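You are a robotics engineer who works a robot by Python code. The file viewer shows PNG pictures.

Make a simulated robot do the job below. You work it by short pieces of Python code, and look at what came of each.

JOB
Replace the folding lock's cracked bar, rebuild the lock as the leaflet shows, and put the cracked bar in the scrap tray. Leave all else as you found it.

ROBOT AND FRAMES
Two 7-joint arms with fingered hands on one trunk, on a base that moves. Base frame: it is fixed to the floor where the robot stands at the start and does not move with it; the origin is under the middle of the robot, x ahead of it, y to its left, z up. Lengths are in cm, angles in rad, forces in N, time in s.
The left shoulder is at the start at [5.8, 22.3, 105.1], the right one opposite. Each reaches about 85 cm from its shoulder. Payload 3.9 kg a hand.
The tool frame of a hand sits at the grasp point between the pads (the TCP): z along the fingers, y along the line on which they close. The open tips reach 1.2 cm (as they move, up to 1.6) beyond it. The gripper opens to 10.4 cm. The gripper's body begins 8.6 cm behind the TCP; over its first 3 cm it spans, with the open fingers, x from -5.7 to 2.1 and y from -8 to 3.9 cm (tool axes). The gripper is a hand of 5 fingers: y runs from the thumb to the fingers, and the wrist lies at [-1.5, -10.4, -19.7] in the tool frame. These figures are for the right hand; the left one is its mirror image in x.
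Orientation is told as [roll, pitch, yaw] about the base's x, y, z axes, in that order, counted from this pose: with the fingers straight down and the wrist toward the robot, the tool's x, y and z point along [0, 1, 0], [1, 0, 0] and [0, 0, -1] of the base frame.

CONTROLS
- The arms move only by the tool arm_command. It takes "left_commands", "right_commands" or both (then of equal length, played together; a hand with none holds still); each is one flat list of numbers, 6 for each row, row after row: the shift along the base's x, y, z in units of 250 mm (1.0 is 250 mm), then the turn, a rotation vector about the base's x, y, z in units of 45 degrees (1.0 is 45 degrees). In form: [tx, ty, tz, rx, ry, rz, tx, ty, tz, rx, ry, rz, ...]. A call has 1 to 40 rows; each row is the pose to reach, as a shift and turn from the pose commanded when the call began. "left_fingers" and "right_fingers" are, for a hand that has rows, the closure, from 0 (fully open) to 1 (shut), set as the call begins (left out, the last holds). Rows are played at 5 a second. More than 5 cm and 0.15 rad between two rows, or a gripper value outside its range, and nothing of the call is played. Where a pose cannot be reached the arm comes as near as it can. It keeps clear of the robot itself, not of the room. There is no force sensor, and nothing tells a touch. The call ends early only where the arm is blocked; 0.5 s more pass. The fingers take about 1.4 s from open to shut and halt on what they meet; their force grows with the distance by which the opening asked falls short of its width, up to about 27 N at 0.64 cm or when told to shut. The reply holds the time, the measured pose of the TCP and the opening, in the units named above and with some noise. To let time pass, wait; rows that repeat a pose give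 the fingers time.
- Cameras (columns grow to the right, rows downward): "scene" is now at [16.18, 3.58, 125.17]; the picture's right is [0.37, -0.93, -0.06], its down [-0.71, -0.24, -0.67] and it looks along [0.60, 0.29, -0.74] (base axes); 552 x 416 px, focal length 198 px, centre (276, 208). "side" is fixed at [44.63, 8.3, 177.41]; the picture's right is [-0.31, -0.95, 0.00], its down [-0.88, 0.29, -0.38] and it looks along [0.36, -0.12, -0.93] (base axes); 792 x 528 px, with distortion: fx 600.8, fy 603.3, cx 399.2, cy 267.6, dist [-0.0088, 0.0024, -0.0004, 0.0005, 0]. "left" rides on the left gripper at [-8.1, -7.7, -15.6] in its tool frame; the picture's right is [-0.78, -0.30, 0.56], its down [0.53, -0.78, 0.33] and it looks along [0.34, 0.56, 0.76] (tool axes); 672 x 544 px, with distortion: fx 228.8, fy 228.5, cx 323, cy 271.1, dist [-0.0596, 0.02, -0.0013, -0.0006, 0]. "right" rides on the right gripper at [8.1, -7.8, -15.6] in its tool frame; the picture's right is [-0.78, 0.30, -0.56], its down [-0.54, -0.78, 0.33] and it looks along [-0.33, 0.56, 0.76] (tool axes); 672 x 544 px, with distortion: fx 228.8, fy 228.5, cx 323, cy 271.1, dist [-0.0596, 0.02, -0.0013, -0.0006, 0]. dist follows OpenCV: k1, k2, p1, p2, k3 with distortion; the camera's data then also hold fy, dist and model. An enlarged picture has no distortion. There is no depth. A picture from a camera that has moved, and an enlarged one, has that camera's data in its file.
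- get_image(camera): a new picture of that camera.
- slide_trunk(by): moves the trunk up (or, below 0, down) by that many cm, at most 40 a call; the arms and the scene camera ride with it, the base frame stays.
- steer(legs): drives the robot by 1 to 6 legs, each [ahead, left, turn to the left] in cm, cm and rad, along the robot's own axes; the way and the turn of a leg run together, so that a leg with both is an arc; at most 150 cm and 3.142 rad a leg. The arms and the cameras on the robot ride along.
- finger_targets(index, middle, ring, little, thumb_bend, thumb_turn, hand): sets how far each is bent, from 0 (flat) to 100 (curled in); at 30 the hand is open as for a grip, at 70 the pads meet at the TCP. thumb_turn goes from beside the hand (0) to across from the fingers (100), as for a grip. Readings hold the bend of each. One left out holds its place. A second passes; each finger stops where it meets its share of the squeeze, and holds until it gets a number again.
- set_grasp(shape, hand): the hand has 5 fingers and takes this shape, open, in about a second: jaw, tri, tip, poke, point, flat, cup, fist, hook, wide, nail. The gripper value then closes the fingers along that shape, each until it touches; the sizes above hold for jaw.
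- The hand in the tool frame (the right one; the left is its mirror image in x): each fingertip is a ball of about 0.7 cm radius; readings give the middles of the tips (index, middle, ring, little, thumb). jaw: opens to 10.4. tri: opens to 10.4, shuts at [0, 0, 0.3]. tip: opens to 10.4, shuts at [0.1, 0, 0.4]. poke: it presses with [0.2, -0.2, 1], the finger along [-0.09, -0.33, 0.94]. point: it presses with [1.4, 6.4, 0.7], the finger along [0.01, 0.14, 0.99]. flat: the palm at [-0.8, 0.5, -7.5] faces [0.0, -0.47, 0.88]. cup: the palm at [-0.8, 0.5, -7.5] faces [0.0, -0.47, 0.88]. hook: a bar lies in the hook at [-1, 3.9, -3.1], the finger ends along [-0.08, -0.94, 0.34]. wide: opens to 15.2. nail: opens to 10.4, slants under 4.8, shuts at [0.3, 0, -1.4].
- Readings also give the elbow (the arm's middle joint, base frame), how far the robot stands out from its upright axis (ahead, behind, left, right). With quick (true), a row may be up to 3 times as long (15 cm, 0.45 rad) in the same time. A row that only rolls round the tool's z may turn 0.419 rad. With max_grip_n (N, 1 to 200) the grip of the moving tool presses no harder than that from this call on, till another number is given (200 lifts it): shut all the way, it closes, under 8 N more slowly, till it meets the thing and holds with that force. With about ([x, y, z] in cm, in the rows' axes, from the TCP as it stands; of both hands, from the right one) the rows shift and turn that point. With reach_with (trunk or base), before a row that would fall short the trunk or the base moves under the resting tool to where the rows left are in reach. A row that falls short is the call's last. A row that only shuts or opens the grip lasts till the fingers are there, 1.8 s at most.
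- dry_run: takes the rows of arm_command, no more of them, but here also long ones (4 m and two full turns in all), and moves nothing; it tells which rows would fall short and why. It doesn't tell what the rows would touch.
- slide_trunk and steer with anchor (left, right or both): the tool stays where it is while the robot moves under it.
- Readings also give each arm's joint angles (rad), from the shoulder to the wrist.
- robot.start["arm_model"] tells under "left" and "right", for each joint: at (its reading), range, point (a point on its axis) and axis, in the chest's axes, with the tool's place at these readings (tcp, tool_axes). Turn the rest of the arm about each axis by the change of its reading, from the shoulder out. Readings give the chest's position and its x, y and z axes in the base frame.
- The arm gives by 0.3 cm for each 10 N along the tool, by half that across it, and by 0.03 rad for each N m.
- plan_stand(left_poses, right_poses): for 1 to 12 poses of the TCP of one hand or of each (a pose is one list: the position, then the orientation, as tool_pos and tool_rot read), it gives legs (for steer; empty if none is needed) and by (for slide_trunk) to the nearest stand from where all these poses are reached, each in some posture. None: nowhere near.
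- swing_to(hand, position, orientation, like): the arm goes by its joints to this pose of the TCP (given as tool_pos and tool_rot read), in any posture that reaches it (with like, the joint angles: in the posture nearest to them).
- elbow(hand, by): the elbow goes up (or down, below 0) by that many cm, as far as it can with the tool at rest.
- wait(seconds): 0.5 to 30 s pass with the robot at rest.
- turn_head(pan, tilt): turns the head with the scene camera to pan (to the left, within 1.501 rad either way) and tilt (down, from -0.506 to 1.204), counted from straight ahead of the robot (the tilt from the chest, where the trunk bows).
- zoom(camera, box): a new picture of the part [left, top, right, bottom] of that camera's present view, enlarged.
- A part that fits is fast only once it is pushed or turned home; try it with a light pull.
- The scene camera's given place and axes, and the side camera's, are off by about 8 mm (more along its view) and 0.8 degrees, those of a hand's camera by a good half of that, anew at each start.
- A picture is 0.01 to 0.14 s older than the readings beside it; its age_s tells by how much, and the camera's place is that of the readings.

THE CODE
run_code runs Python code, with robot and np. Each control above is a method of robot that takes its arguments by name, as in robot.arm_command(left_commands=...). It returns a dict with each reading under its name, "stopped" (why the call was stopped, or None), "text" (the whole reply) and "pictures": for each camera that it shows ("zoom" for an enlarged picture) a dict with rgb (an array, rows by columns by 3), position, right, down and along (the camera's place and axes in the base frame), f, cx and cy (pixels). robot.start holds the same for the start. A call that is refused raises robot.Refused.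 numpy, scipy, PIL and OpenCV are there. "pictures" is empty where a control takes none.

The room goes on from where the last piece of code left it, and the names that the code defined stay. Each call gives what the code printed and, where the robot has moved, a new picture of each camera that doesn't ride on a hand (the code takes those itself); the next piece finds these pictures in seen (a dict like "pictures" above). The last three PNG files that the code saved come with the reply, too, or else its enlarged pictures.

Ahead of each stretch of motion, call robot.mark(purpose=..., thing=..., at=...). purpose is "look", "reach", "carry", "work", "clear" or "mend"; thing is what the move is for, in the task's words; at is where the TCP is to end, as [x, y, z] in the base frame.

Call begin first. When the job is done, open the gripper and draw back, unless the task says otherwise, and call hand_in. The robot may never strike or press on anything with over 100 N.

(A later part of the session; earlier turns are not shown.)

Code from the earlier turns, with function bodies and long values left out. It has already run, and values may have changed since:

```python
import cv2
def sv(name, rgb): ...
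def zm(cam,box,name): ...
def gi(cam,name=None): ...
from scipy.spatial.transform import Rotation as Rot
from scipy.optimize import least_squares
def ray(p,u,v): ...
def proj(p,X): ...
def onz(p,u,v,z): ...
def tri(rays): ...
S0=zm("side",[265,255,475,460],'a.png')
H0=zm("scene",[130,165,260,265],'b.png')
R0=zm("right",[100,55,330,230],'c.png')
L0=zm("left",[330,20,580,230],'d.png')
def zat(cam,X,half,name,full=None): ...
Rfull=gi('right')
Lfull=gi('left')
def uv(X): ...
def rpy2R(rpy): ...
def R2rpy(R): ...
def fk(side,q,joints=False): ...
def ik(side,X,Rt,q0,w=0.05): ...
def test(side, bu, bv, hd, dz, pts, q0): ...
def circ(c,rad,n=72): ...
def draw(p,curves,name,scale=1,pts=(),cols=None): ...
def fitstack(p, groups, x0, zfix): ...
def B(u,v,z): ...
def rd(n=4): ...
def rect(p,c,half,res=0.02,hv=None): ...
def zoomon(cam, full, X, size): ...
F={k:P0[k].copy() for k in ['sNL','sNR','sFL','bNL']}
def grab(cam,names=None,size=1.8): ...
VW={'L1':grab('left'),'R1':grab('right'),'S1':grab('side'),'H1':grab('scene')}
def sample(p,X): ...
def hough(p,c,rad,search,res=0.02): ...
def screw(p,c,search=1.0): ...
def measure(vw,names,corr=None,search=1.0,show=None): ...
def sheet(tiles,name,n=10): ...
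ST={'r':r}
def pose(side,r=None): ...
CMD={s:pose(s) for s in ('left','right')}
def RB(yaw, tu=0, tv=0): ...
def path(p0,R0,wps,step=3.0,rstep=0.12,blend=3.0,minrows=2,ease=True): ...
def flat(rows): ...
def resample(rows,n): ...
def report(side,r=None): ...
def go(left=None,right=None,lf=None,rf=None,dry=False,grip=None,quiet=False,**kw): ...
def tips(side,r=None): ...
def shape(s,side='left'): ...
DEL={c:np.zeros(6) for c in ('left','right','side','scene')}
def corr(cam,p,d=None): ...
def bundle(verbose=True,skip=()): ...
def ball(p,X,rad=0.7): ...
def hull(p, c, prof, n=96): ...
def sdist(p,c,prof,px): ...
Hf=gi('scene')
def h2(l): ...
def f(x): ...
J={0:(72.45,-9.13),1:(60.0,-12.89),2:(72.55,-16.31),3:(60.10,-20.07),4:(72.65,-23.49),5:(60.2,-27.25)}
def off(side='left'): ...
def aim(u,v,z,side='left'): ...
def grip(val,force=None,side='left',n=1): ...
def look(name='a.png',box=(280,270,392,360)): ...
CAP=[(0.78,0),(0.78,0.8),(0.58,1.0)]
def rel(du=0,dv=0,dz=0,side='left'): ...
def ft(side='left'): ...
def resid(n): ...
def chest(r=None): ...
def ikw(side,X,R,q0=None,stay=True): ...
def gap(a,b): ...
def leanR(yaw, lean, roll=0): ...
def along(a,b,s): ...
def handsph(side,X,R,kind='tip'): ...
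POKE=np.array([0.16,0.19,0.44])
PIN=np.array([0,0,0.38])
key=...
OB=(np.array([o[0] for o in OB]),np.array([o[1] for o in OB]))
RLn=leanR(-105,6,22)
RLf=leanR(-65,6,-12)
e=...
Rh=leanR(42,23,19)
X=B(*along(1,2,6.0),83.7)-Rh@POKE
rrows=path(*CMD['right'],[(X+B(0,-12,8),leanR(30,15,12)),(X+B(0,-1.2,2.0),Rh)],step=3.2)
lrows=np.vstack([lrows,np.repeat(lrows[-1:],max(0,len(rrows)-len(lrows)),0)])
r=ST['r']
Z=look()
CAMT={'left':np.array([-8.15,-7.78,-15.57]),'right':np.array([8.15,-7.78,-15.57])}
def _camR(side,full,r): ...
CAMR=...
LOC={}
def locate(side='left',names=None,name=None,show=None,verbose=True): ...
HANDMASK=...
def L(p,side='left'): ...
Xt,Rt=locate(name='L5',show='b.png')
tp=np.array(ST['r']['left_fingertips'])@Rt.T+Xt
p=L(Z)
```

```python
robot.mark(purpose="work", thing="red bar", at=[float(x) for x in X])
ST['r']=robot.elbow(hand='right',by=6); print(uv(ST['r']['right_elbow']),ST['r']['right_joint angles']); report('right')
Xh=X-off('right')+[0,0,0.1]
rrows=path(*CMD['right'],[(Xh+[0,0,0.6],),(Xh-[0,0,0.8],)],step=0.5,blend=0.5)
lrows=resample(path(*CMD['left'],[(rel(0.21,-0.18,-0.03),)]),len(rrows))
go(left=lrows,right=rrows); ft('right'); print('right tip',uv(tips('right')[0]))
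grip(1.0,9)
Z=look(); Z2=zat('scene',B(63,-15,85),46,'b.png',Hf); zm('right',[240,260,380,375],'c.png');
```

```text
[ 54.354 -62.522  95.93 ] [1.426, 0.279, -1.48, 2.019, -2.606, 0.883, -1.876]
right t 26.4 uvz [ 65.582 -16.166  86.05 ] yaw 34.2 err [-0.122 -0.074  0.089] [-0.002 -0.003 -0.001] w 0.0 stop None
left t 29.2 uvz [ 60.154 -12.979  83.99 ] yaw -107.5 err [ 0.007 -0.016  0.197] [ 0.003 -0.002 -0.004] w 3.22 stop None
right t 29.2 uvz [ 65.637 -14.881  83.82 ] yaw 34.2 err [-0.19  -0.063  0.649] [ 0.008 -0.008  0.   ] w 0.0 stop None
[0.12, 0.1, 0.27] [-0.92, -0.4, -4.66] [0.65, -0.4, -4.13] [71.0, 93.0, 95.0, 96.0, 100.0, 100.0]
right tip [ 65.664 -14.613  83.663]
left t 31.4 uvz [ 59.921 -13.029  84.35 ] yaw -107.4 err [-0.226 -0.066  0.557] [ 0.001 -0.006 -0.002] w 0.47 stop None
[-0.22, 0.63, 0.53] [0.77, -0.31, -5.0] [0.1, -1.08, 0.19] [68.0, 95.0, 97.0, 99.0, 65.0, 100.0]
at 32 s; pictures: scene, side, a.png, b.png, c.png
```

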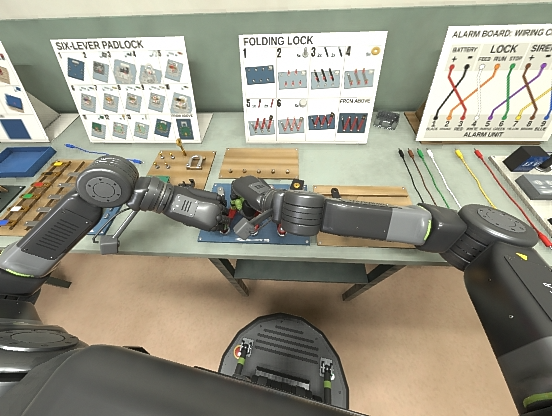

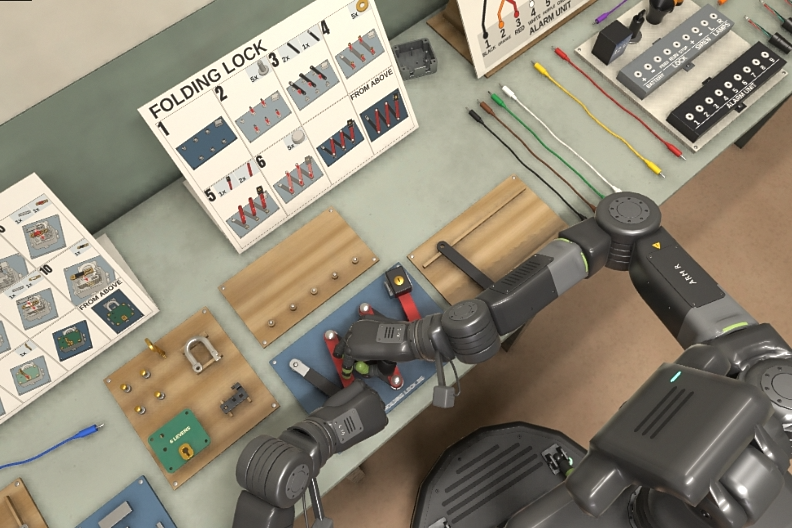

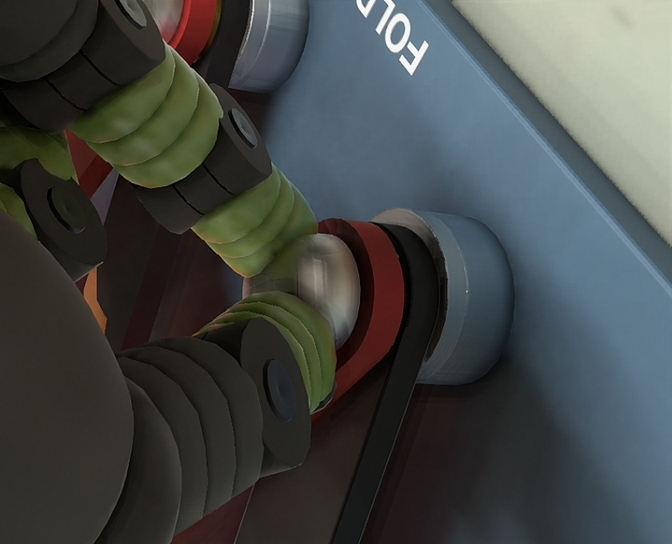

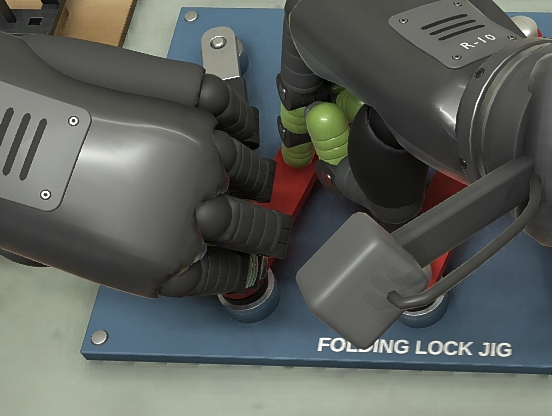

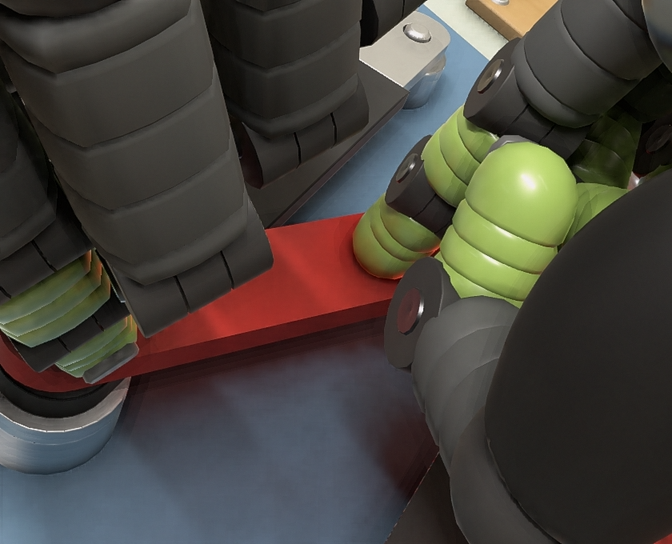

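```python
def ov(j=1,z0=83.08,name='a.png',scale=1.5,nm=None,box=(280,270,392,360)):
    Xt,Rt=locate(name=nm); Z=look(name,box)
    tp=np.array(ST['r']['left_fingertips'])@Rt.T+Xt; print('index',uv(tp[0]),'thumb',uv(tp[4]),'mid',uv((tp[0]+tp[4])/2))
    p=L(Z); draw(p,[ball(p,tp[0]),ball(p,tp[4]),hull(p,B(*J[j],z0),CAP),circ(B(*J[j],81.88),1.19)],name,scale); return Z
Z=ov(nm='L6')
zm('right',[215,320,285,377],'b.png');
```

```text
locate ['sNL', 'rNL'] rms 0.1 tool [ 59.918 -13.054  84.367] minus reading [-0.003 -0.025  0.017] [-0.003 -0.001 -0.003] cam shift [0.012 0.013 0.062]
index [ 59.711 -13.706  83.858] thumb [ 60.396 -12.092  84.124] mid [ 60.053 -12.899  83.991]
at 32 s; pictures: a.png, b.png
```

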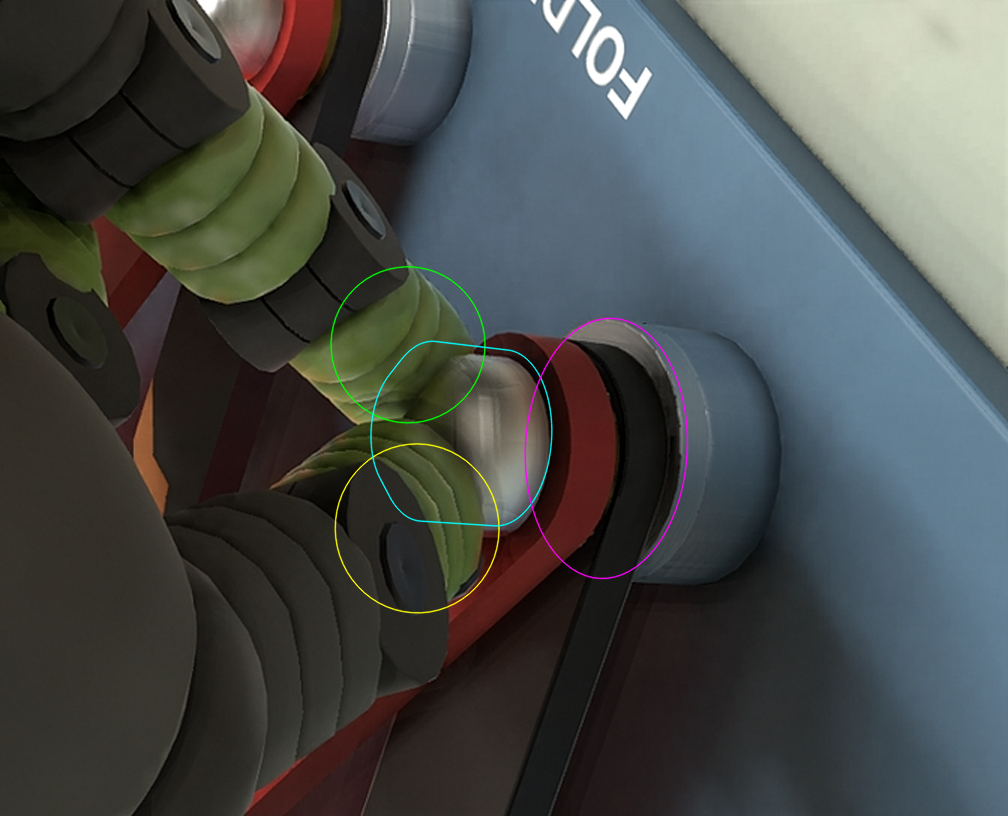

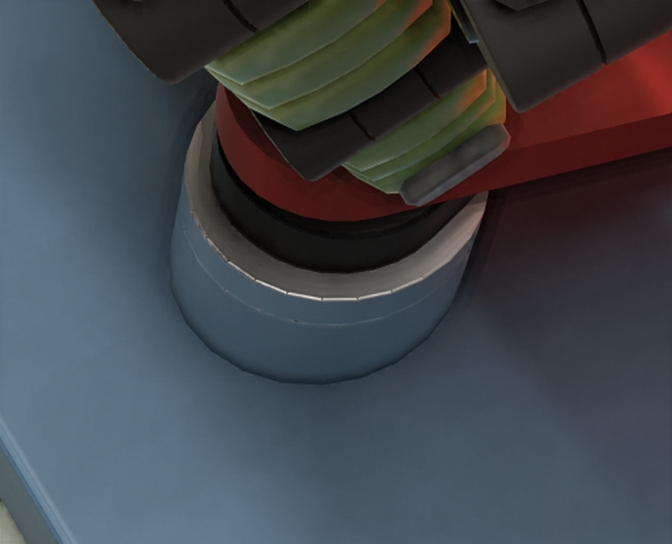

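```python
hs=handsph('right',*pose('right'),'poke')
for y in (-115,-105,-90,-75):
    print(y,[(ro,round(gap(hs,handsph('left',B(*J[1],83.8)-leanR(y,7,ro)@PIN,leanR(y,7,ro))),1)) for ro in (0,5,10,22)])
Xt,Rt=pose('left'); C,rad=handsph('left',Xt,Rt)
p=corr('right',gi('right')); draw(p,[ball(p,c,q) for c,q in zip(C,rad)],'a.png',2,cols=[(0,255,255)])
```

```text
-115 [(0, -0.3), (5, 0.4), (10, 0.9), (22, 2.0)]
-105 [(0, -0.4), (5, 0.1), (10, 0.7), (22, 2.0)]
-90 [(0, -0.3), (5, 0.1), (10, 0.6), (22, 1.7)]
-75 [(0, 0.4), (5, 0.6), (10, 0.9), (22, 1.3)]
at 32 s; pictures: a.png
```

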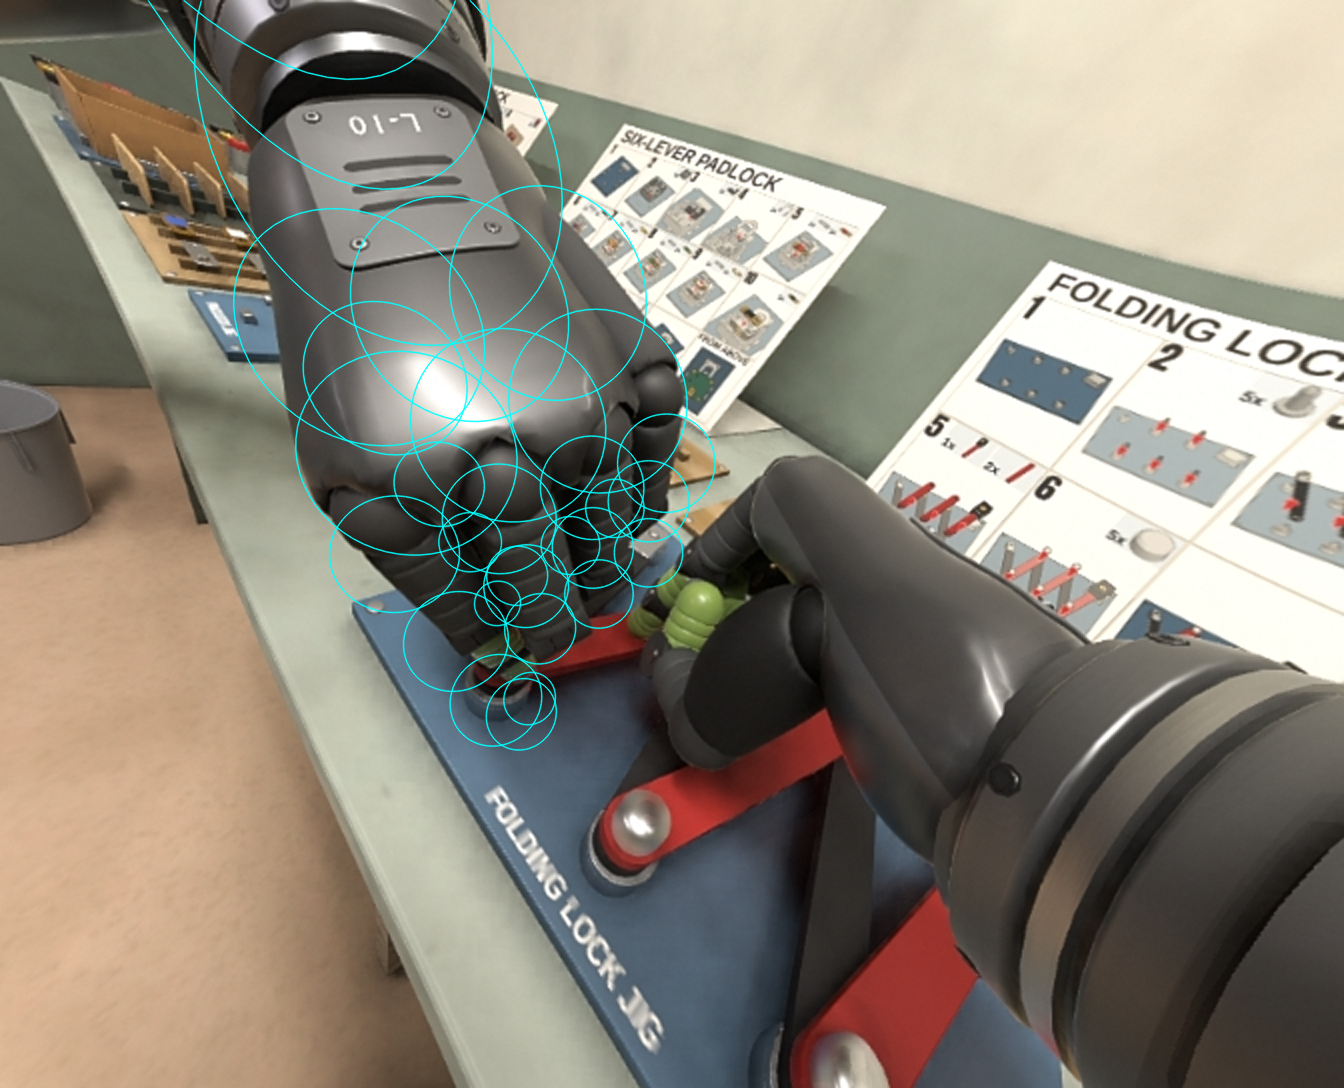

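```python
Xr,Rr=locate('right',names=['sFL','sNR','sNL','bNL'],name='R2',show='c.png')
tr=np.array(ST['r']['right_fingertips'])@Rr.T+Xr; print(uv(tr[0]), uv(tips('right')[0]))
def barline(a,b,z,w=1.0,ext=0):
    a=B(*a,z); b=B(*b,z); d=(b-a)/np.linalg.norm(b-a); n=np.array([-d[1],d[0],0]); t=np.linspace(-np.pi/2,np.pi/2,24)[:,None]
    c=np.vstack([b+w*(np.cos(t)*d+np.sin(t)*n),a-w*(np.cos(t)*d+np.sin(t)*n)]); return np.vstack([c,c[:1]])
zr=zoomon('right',gi('right'),tr[0],1.0); p=L(zr,'right')
draw(p,[ball(p,tr[0]),barline(J[1],J[2],83.08),barline(J[1],J[2],82.58)],'a.png',1.5)
zh=zoomon('scene',Hf,tr[0],1.0); p=corr('scene',zh)
draw(p,[ball(p,tr[0]),barline(J[1],J[2],83.08)],'b.png',2)
```

```text
locate ['sNL', 'bNL'] rms 0.2 tool [ 65.733 -14.969  83.742] minus reading [ 0.074 -0.091 -0.138] [ 0.005  0.004 -0.003] cam shift [ 0.073  0.001 -0.137]
[ 65.759 -14.7    83.587] [ 65.685 -14.61   83.722]
at 32 s; pictures: c.png, a.png, b.png
```

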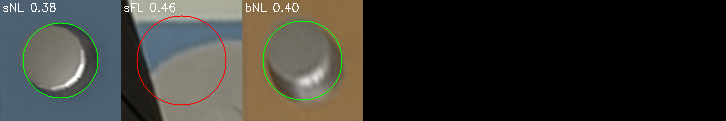

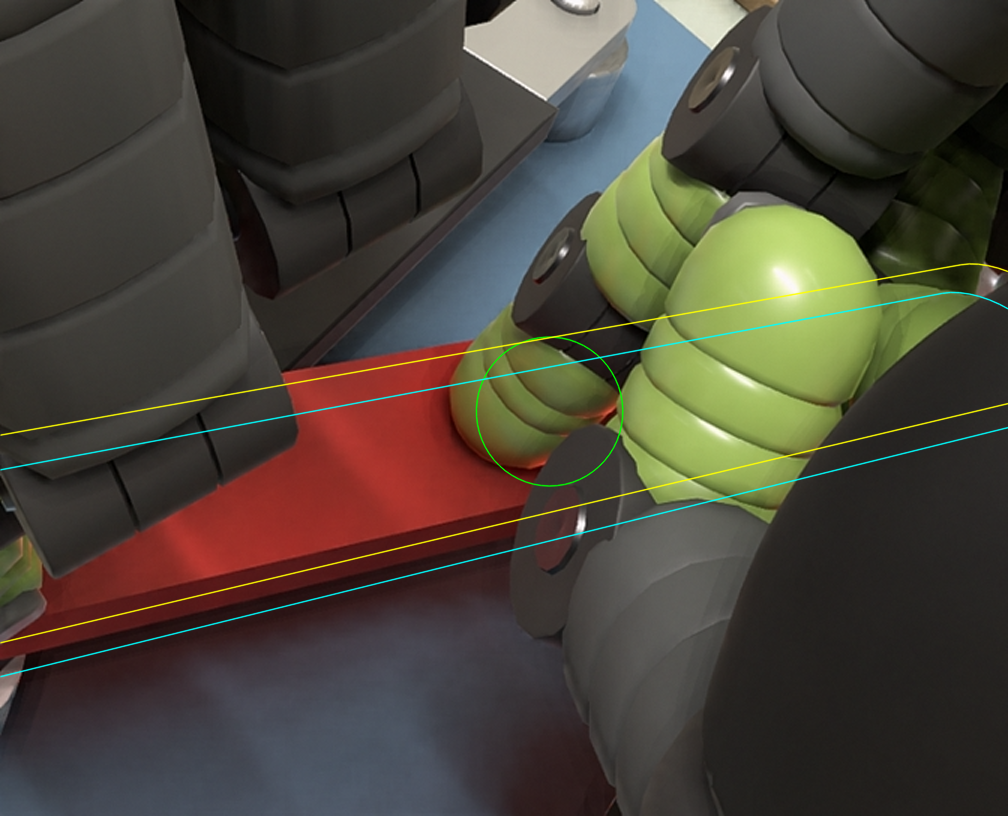

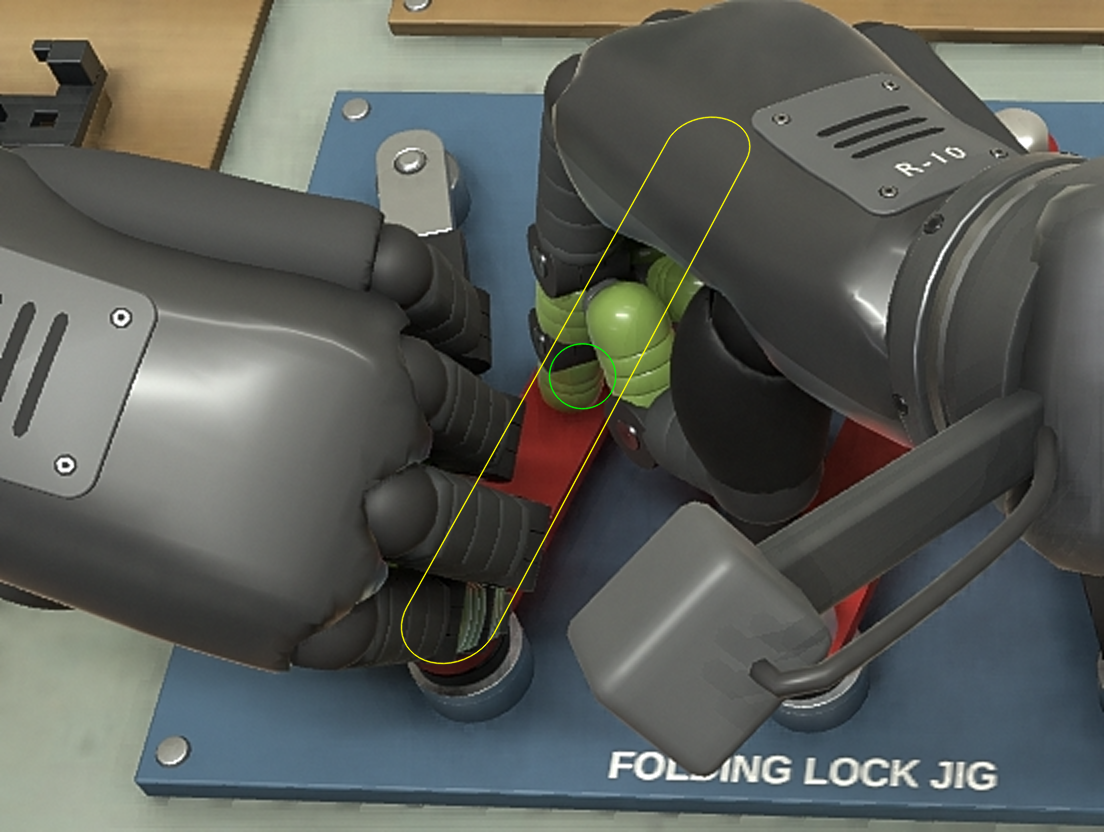

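```python
robot.mark(purpose="mend", thing="cap", at=[float(x) for x in B(*J[1],84.1)])
RLn=leanR(-105,7,8); PIN=np.array([-0.05,-0.05,0.38])
OFF=B(-0.07,0.02,0.15)
rows=path(*CMD['left'],[(B(*J[1],83.74)-RLn@PIN-OFF,RLn)],rstep=0.07)
go(left=np.vstack([np.zeros((1,6)),rows]),lf=0.75); ft()
Z=ov(nm='L7')
```

```text
left t 34.8 uvz [ 59.983 -12.978  84.26 ] yaw -106.0 err [-0.082 -0.066  0.284] [ 0.002 -0.001 -0.001] w 2.6 stop None
[-0.08, 1.81, 0.37] [0.81, -0.3, -4.61] [0.01, -2.1, 0.28] [60.0, 92.0, 95.0, 96.0, 60.0, 100.0]
locate ['sNL', 'sFL', 'bNL', 'sNR', 'rNL'] rms 0.2 tool [ 59.963 -12.801  84.144] minus reading [-0.02   0.177 -0.116] [ 0.001 -0.     0.001] cam shift [0.035 0.115 0.015]
index [ 59.431 -14.564  83.982] thumb [ 60.575 -10.84   83.623] mid [ 60.003 -12.702  83.802]
at 35 s; pictures: scene, side, a.png
```

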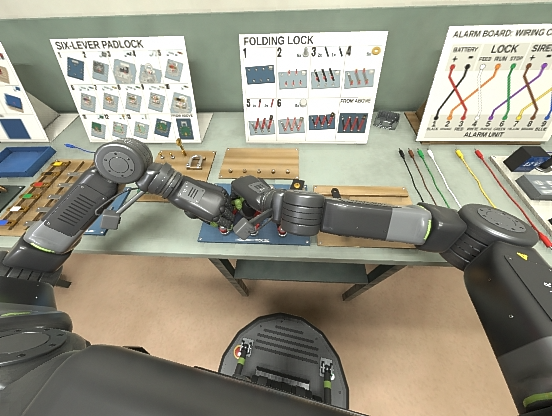

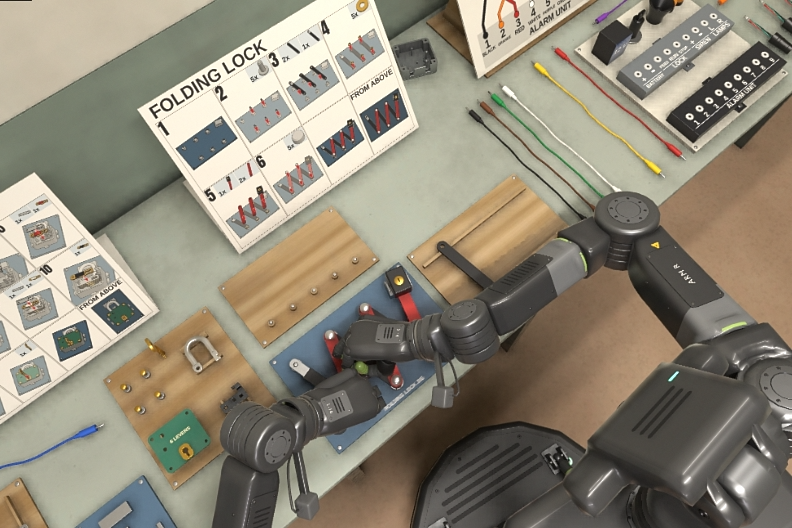

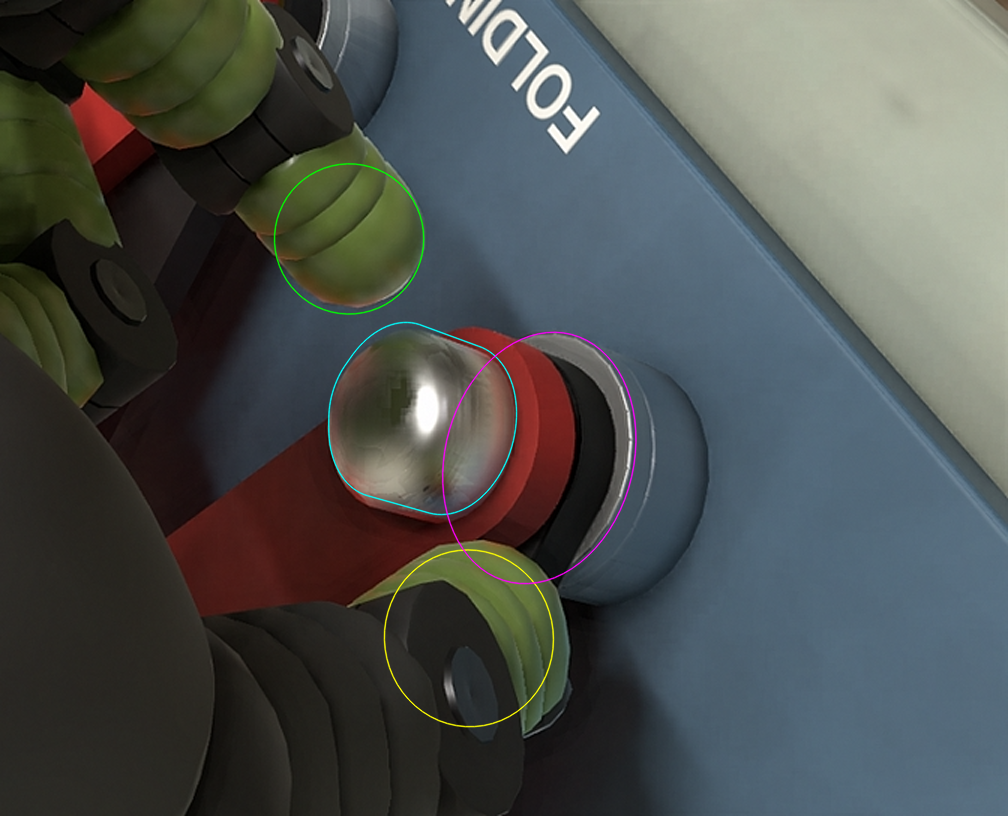

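```python
go(left=[(rel(0.0,-0.1,-0.1),)],lf=0.885,grip=6,minrows=4,ease=False); ft()
Z=ov(nm='L8')
```

```text
left t 36.9 uvz [ 59.816 -12.967  84.12 ] yaw -106.0 err [-0.25   0.045  0.244] [ 0.004 -0.002 -0.001] w 1.34 stop None
[-0.17, 0.96, 0.28] [0.74, -0.12, -5.7] [0.02, -1.21, 0.12] [70.0, 99.0, 100.0, 100.0, 66.0, 100.0]
locate ['sNL', 'sFL', 'bNL', 'sNR', 'rNL'] rms 0.3 tool [ 59.914 -12.888  84.082] minus reading [ 0.098  0.079 -0.038] [-0.    -0.002  0.002] cam shift [0.011 0.149 0.03 ]
index [ 59.52  -13.804  83.895] thumb [ 60.276 -11.756  83.825] mid [ 59.898 -12.78   83.86 ]
at 37 s; pictures: scene, side, a.png
```

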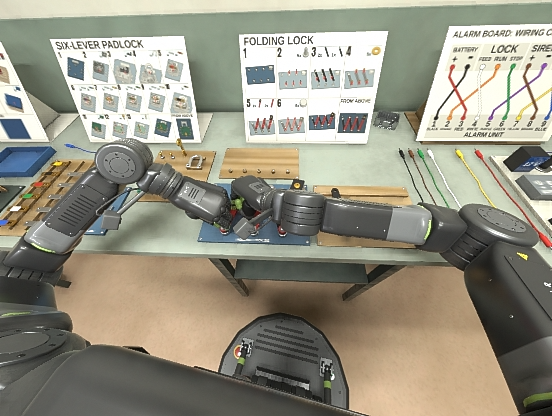

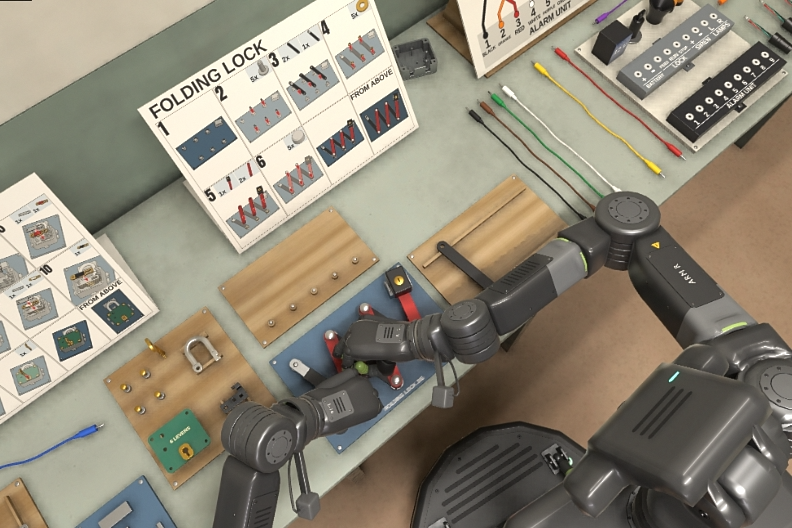

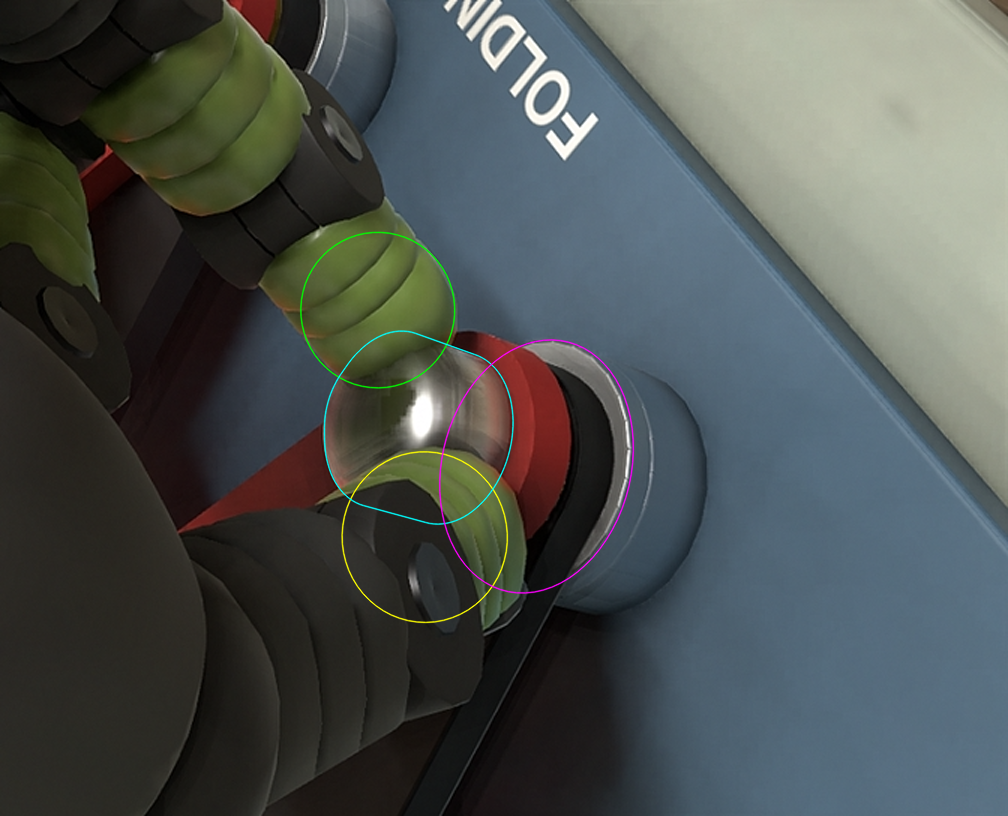

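```python
robot.mark(purpose="work", thing="cap", at=[float(x) for x in B(*J[1],85.4)])
go(left=[(rel(0,0,1.2),)],step=0.4,ease=False); ft(); report('right')
Z=ov()
```

```text
left t 38.1 uvz [ 59.947 -13.071  85.25 ] yaw -106.0 err [-0.118 -0.059  0.174] [ 0.004 -0.002 -0.001] w 1.01 stop None
[-0.18, 1.17, 0.42] [0.77, -0.43, -5.41] [0.07, -1.11, 0.3] [66.0, 98.0, 99.0, 100.0, 67.0, 100.0]
right t 38.1 uvz [ 65.704 -14.874  83.9  ] yaw 34.2 err [-0.123 -0.056  0.729] [ 0.01  -0.006  0.001] w 0.0 stop None
locate ['sNL', 'sFL', 'bNL', 'sNR', 'rNL'] rms 0.2 tool [ 59.982 -12.985  85.15 ] minus reading [ 0.035  0.086 -0.1  ] [-0.     0.     0.001] cam shift [ 0.073  0.139 -0.058]
index [ 59.534 -14.119  84.848] thumb [ 60.384 -11.989  84.734] mid [ 59.959 -13.054  84.791]
at 38 s; pictures: scene, side, a.png
```

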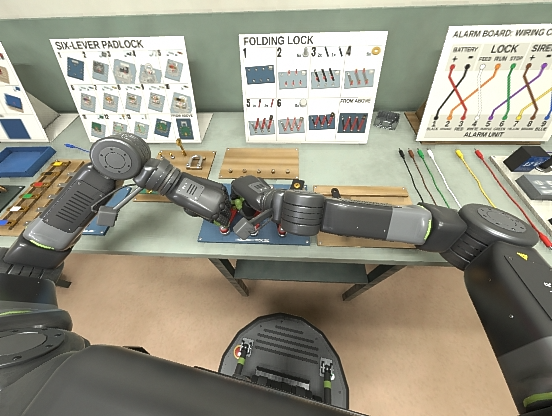

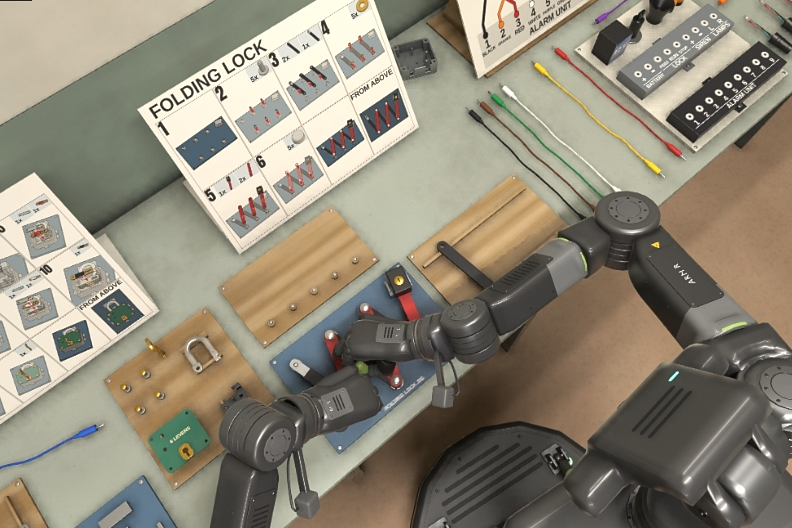

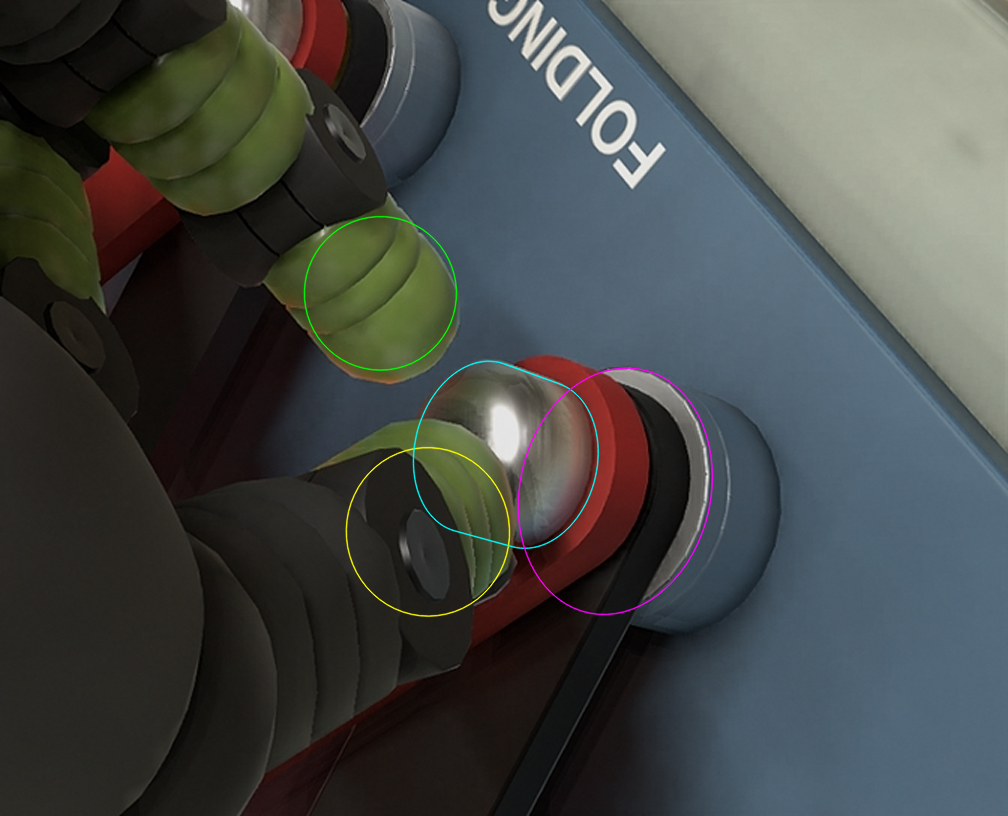

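```python
robot.mark(purpose="mend", thing="cap", at=[float(x) for x in B(*J[1],84.1)])
tgt=rel(0.1,0.0,-1.25)
go(left=[(tgt,)],lf=0.78,step=0.35,ease=False); ft()
grip(0.96,14,n=3)
Z=ov()
```

```text
left t 39.3 uvz [ 60.262 -12.978  83.87 ] yaw -106.0 err [0.096 0.034 0.044] [ 0.002 -0.002 -0.001] w 2.16 stop None
[-0.28, 2.0, 0.5] [0.87, -0.44, -4.77] [0.01, -1.91, 0.33] [59.0, 93.0, 95.0, 96.0, 62.0, 100.0]
left t 41.2 uvz [ 60.099 -12.926  84.07 ] yaw -106.0 err [-0.066  0.086  0.244] [ 0.004 -0.002 -0.001] w 1.05 stop None
[-0.13, 1.01, 0.23] [0.85, -0.3, -5.32] [-0.01, -0.99, 0.19] [69.0, 97.0, 98.0, 99.0, 66.0, 100.0]
locate ['sNL', 'sFL', 'bNL'] rms 0.2 tool [ 60.074 -12.898  84.023] minus reading [-0.026  0.028 -0.047] [ 0.001 -0.     0.001] cam shift [0.018 0.13  0.018]
index [ 59.698 -13.864  83.895] thumb [ 60.355 -11.979  83.72 ] mid [ 60.026 -12.921  83.807]
at 41 s; pictures: scene, side, a.png
```

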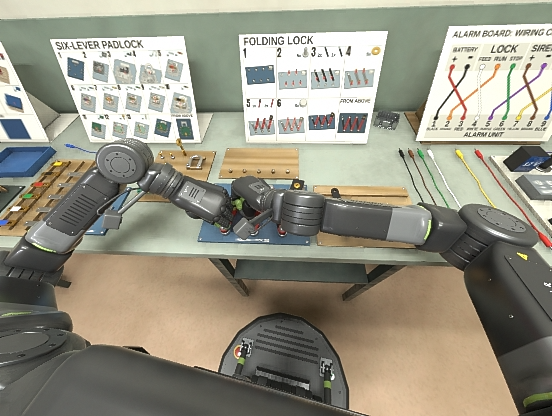

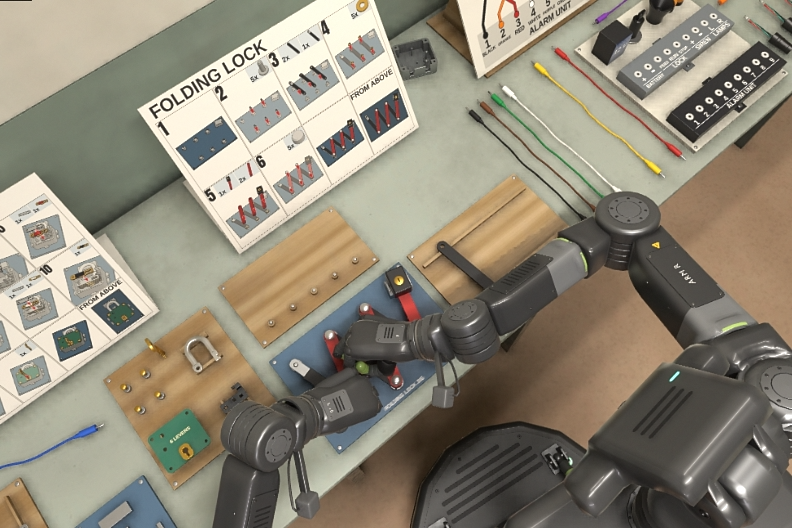

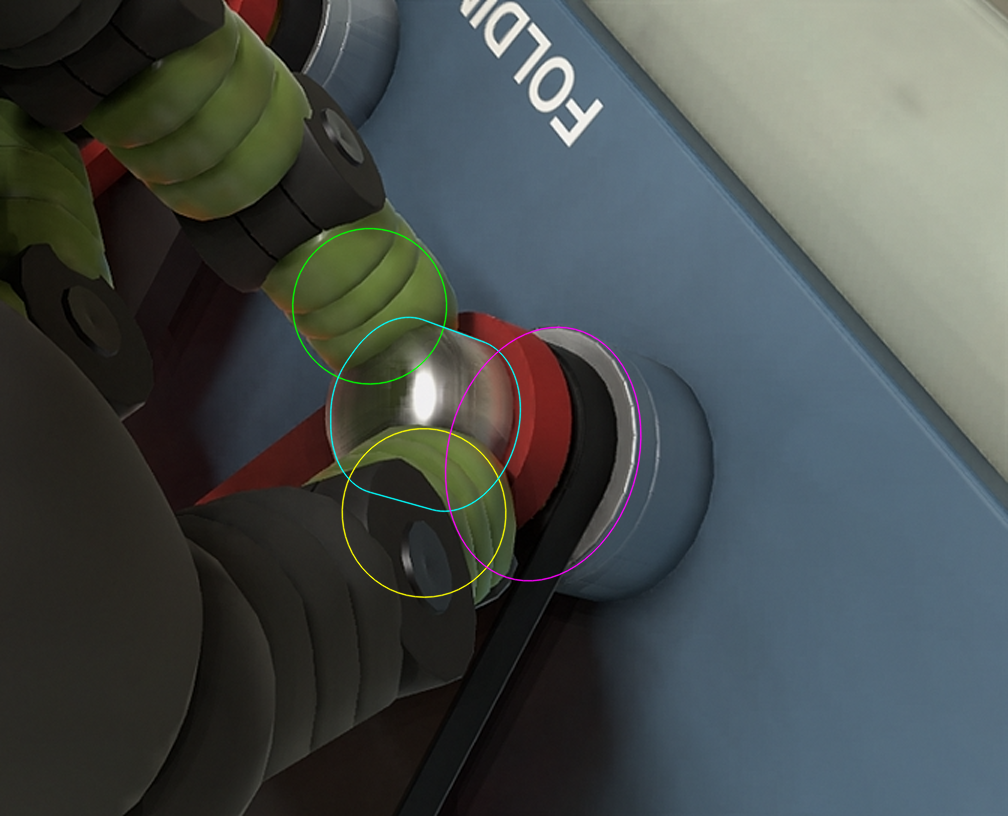

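```python
robot.mark(purpose="work", thing="cap", at=[float(x) for x in B(*J[1],85.4)])
go(left=[(rel(0,0,1.3),)],step=0.65,ease=False); ft(); report('right')
Z=ov()
```

```text
left t 42.3 uvz [ 60.203 -13.02   85.36 ] yaw -106.0 err [ 0.037 -0.007  0.234] [ 0.004 -0.002 -0.001] w 0.58 stop None
[-0.35, 0.68, 0.33] [0.92, -0.3, -5.42] [0.16, -0.71, 0.2] [70.0, 97.0, 100.0, 100.0, 68.0, 100.0]
right t 42.3 uvz [ 65.765 -14.994  83.83 ] yaw 34.3 err [-0.062 -0.176  0.659] [ 0.009 -0.007  0.002] w 0.0 stop None
locate ['sNL', 'sFL', 'bNL', 'sNR', 'rNL'] rms 0.3 tool [ 60.162 -12.902  85.291] minus reading [-0.041  0.118 -0.069] [-0.     0.001  0.001] cam shift [-0.113  0.125 -0.042]
index [ 59.676 -13.511  84.997] thumb [ 60.53  -12.295  85.034] mid [ 60.103 -12.903  85.016]
at 42 s; pictures: scene, side, a.png
```

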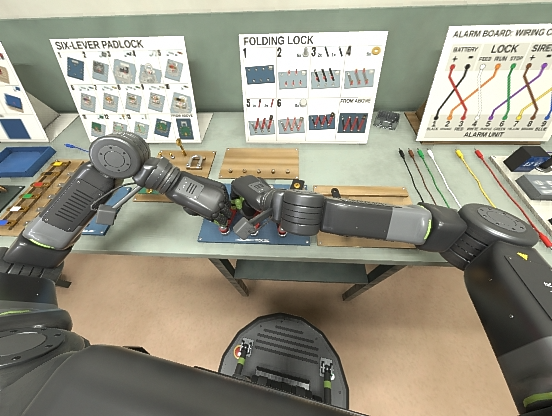

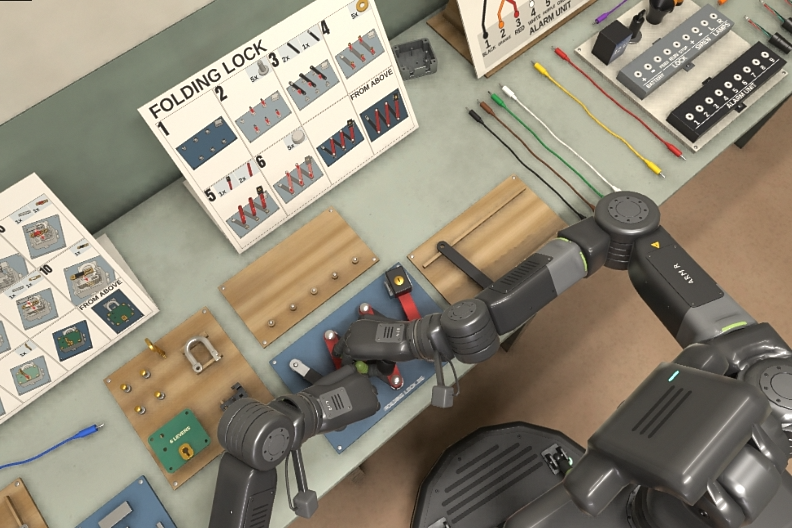

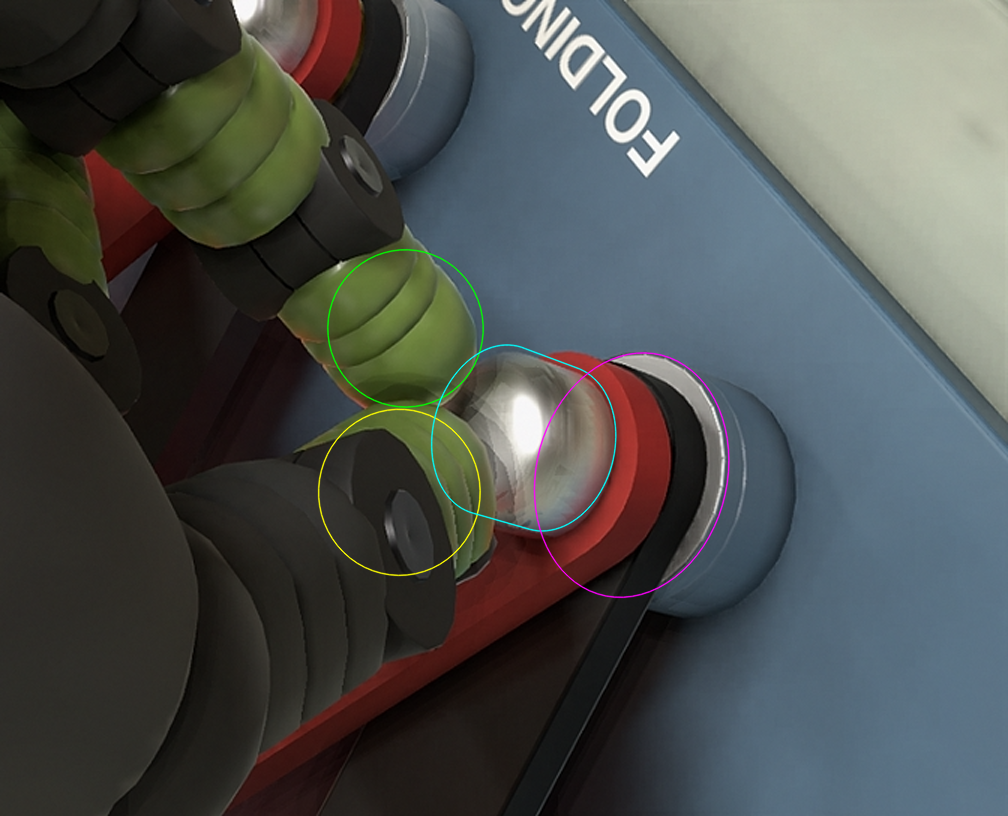

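```python
robot.mark(purpose="mend", thing="cap", at=[float(x) for x in B(*J[1],83.8)])
l=path(*CMD['left'],[(rel(-0.05,0.0,-1.62),)],step=0.4,ease=False)
l=np.vstack([np.zeros((1,6)),l])
go(left=l,right=resample(path(*CMD['right'],[(rel(0,0,-0.25,'right'),)]),len(l)),lf=0.76); ft()
grip(1.0,24,n=2)
Z=ov()
```

```text
left t 47.6 uvz [ 60.23  -13.116  83.71 ] yaw -106.0 err [ 0.115 -0.104  0.204] [ 0.002 -0.002 -0.001] w 2.14 stop None
right t 47.6 uvz [ 65.719 -14.891  83.81 ] yaw 34.3 err [-0.108 -0.073  0.889] [ 0.013 -0.007  0.004] w 0.0 stop None
[-0.23, 1.86, 0.34] [0.78, -0.34, -4.57] [0.07, -2.01, 0.33] [61.0, 92.0, 95.0, 96.0, 62.0, 100.0]
left t 49.1 uvz [ 60.109 -13.069  83.97 ] yaw -106.0 err [-0.007 -0.057  0.464] [ 0.005 -0.006  0.001] w 0.95 stop None
[-0.1, 0.86, 0.32] [0.72, -0.3, -5.39] [0.19, -0.97, 0.18] [70.0, 97.0, 99.0, 100.0, 66.0, 100.0]
locate ['sNL', 'sFL', 'bNL', 'rNL'] rms 0.7 tool [ 60.051 -12.997  84.045] minus reading [-0.058  0.072  0.075] [-0.003 -0.002  0.003] cam shift [-0.069  0.181  0.078]
index [ 59.758 -13.843  83.82 ] thumb [ 60.515 -12.146  83.78 ] mid [ 60.137 -12.995  83.8  ]
at 49 s; pictures: scene, side, a.png
```

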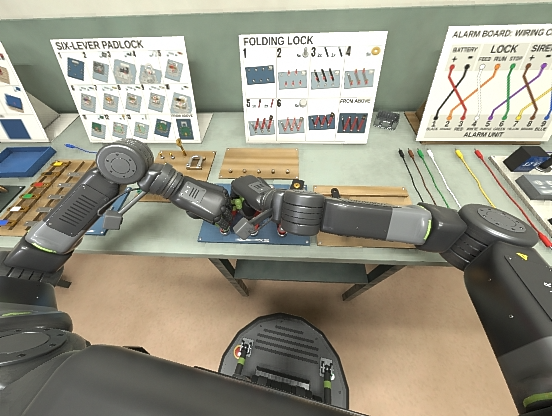

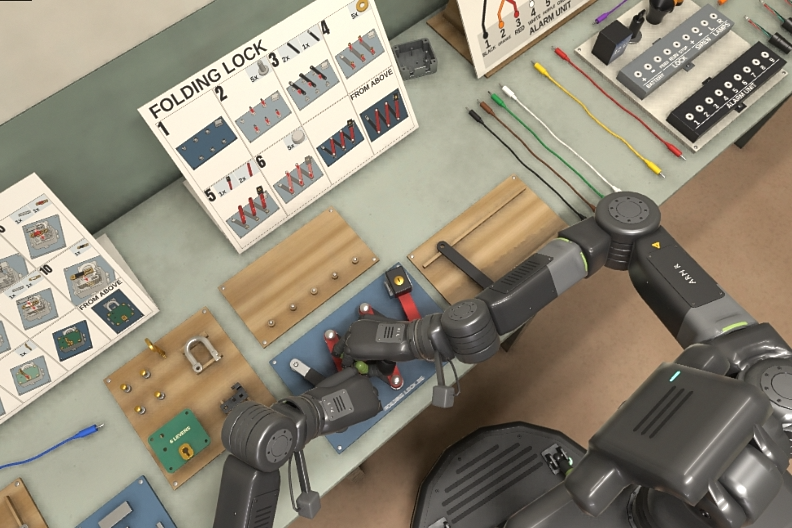

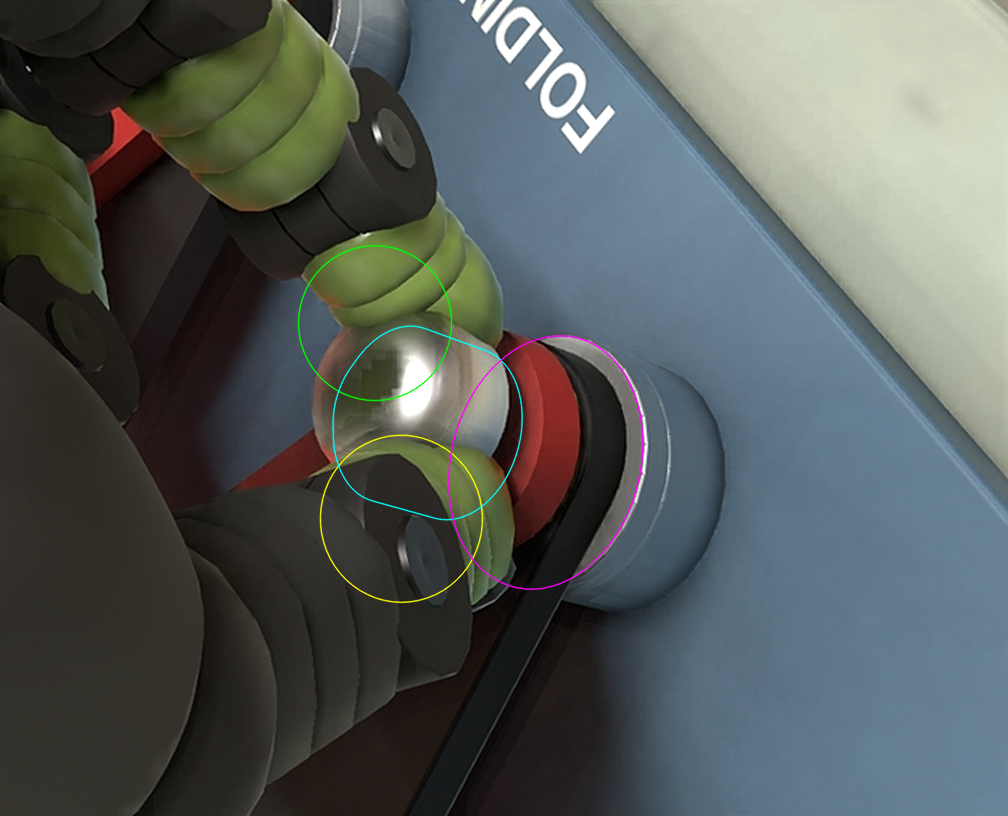

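```python
Z=look('a.png',(300,290,372,348))
zm('right',[205,305,295,378],'b.png'); Z2=zat('scene',B(60.5,-13,84),24,'c.png',Hf)
```

```text
at 49 s; pictures: a.png, b.png, c.png
```

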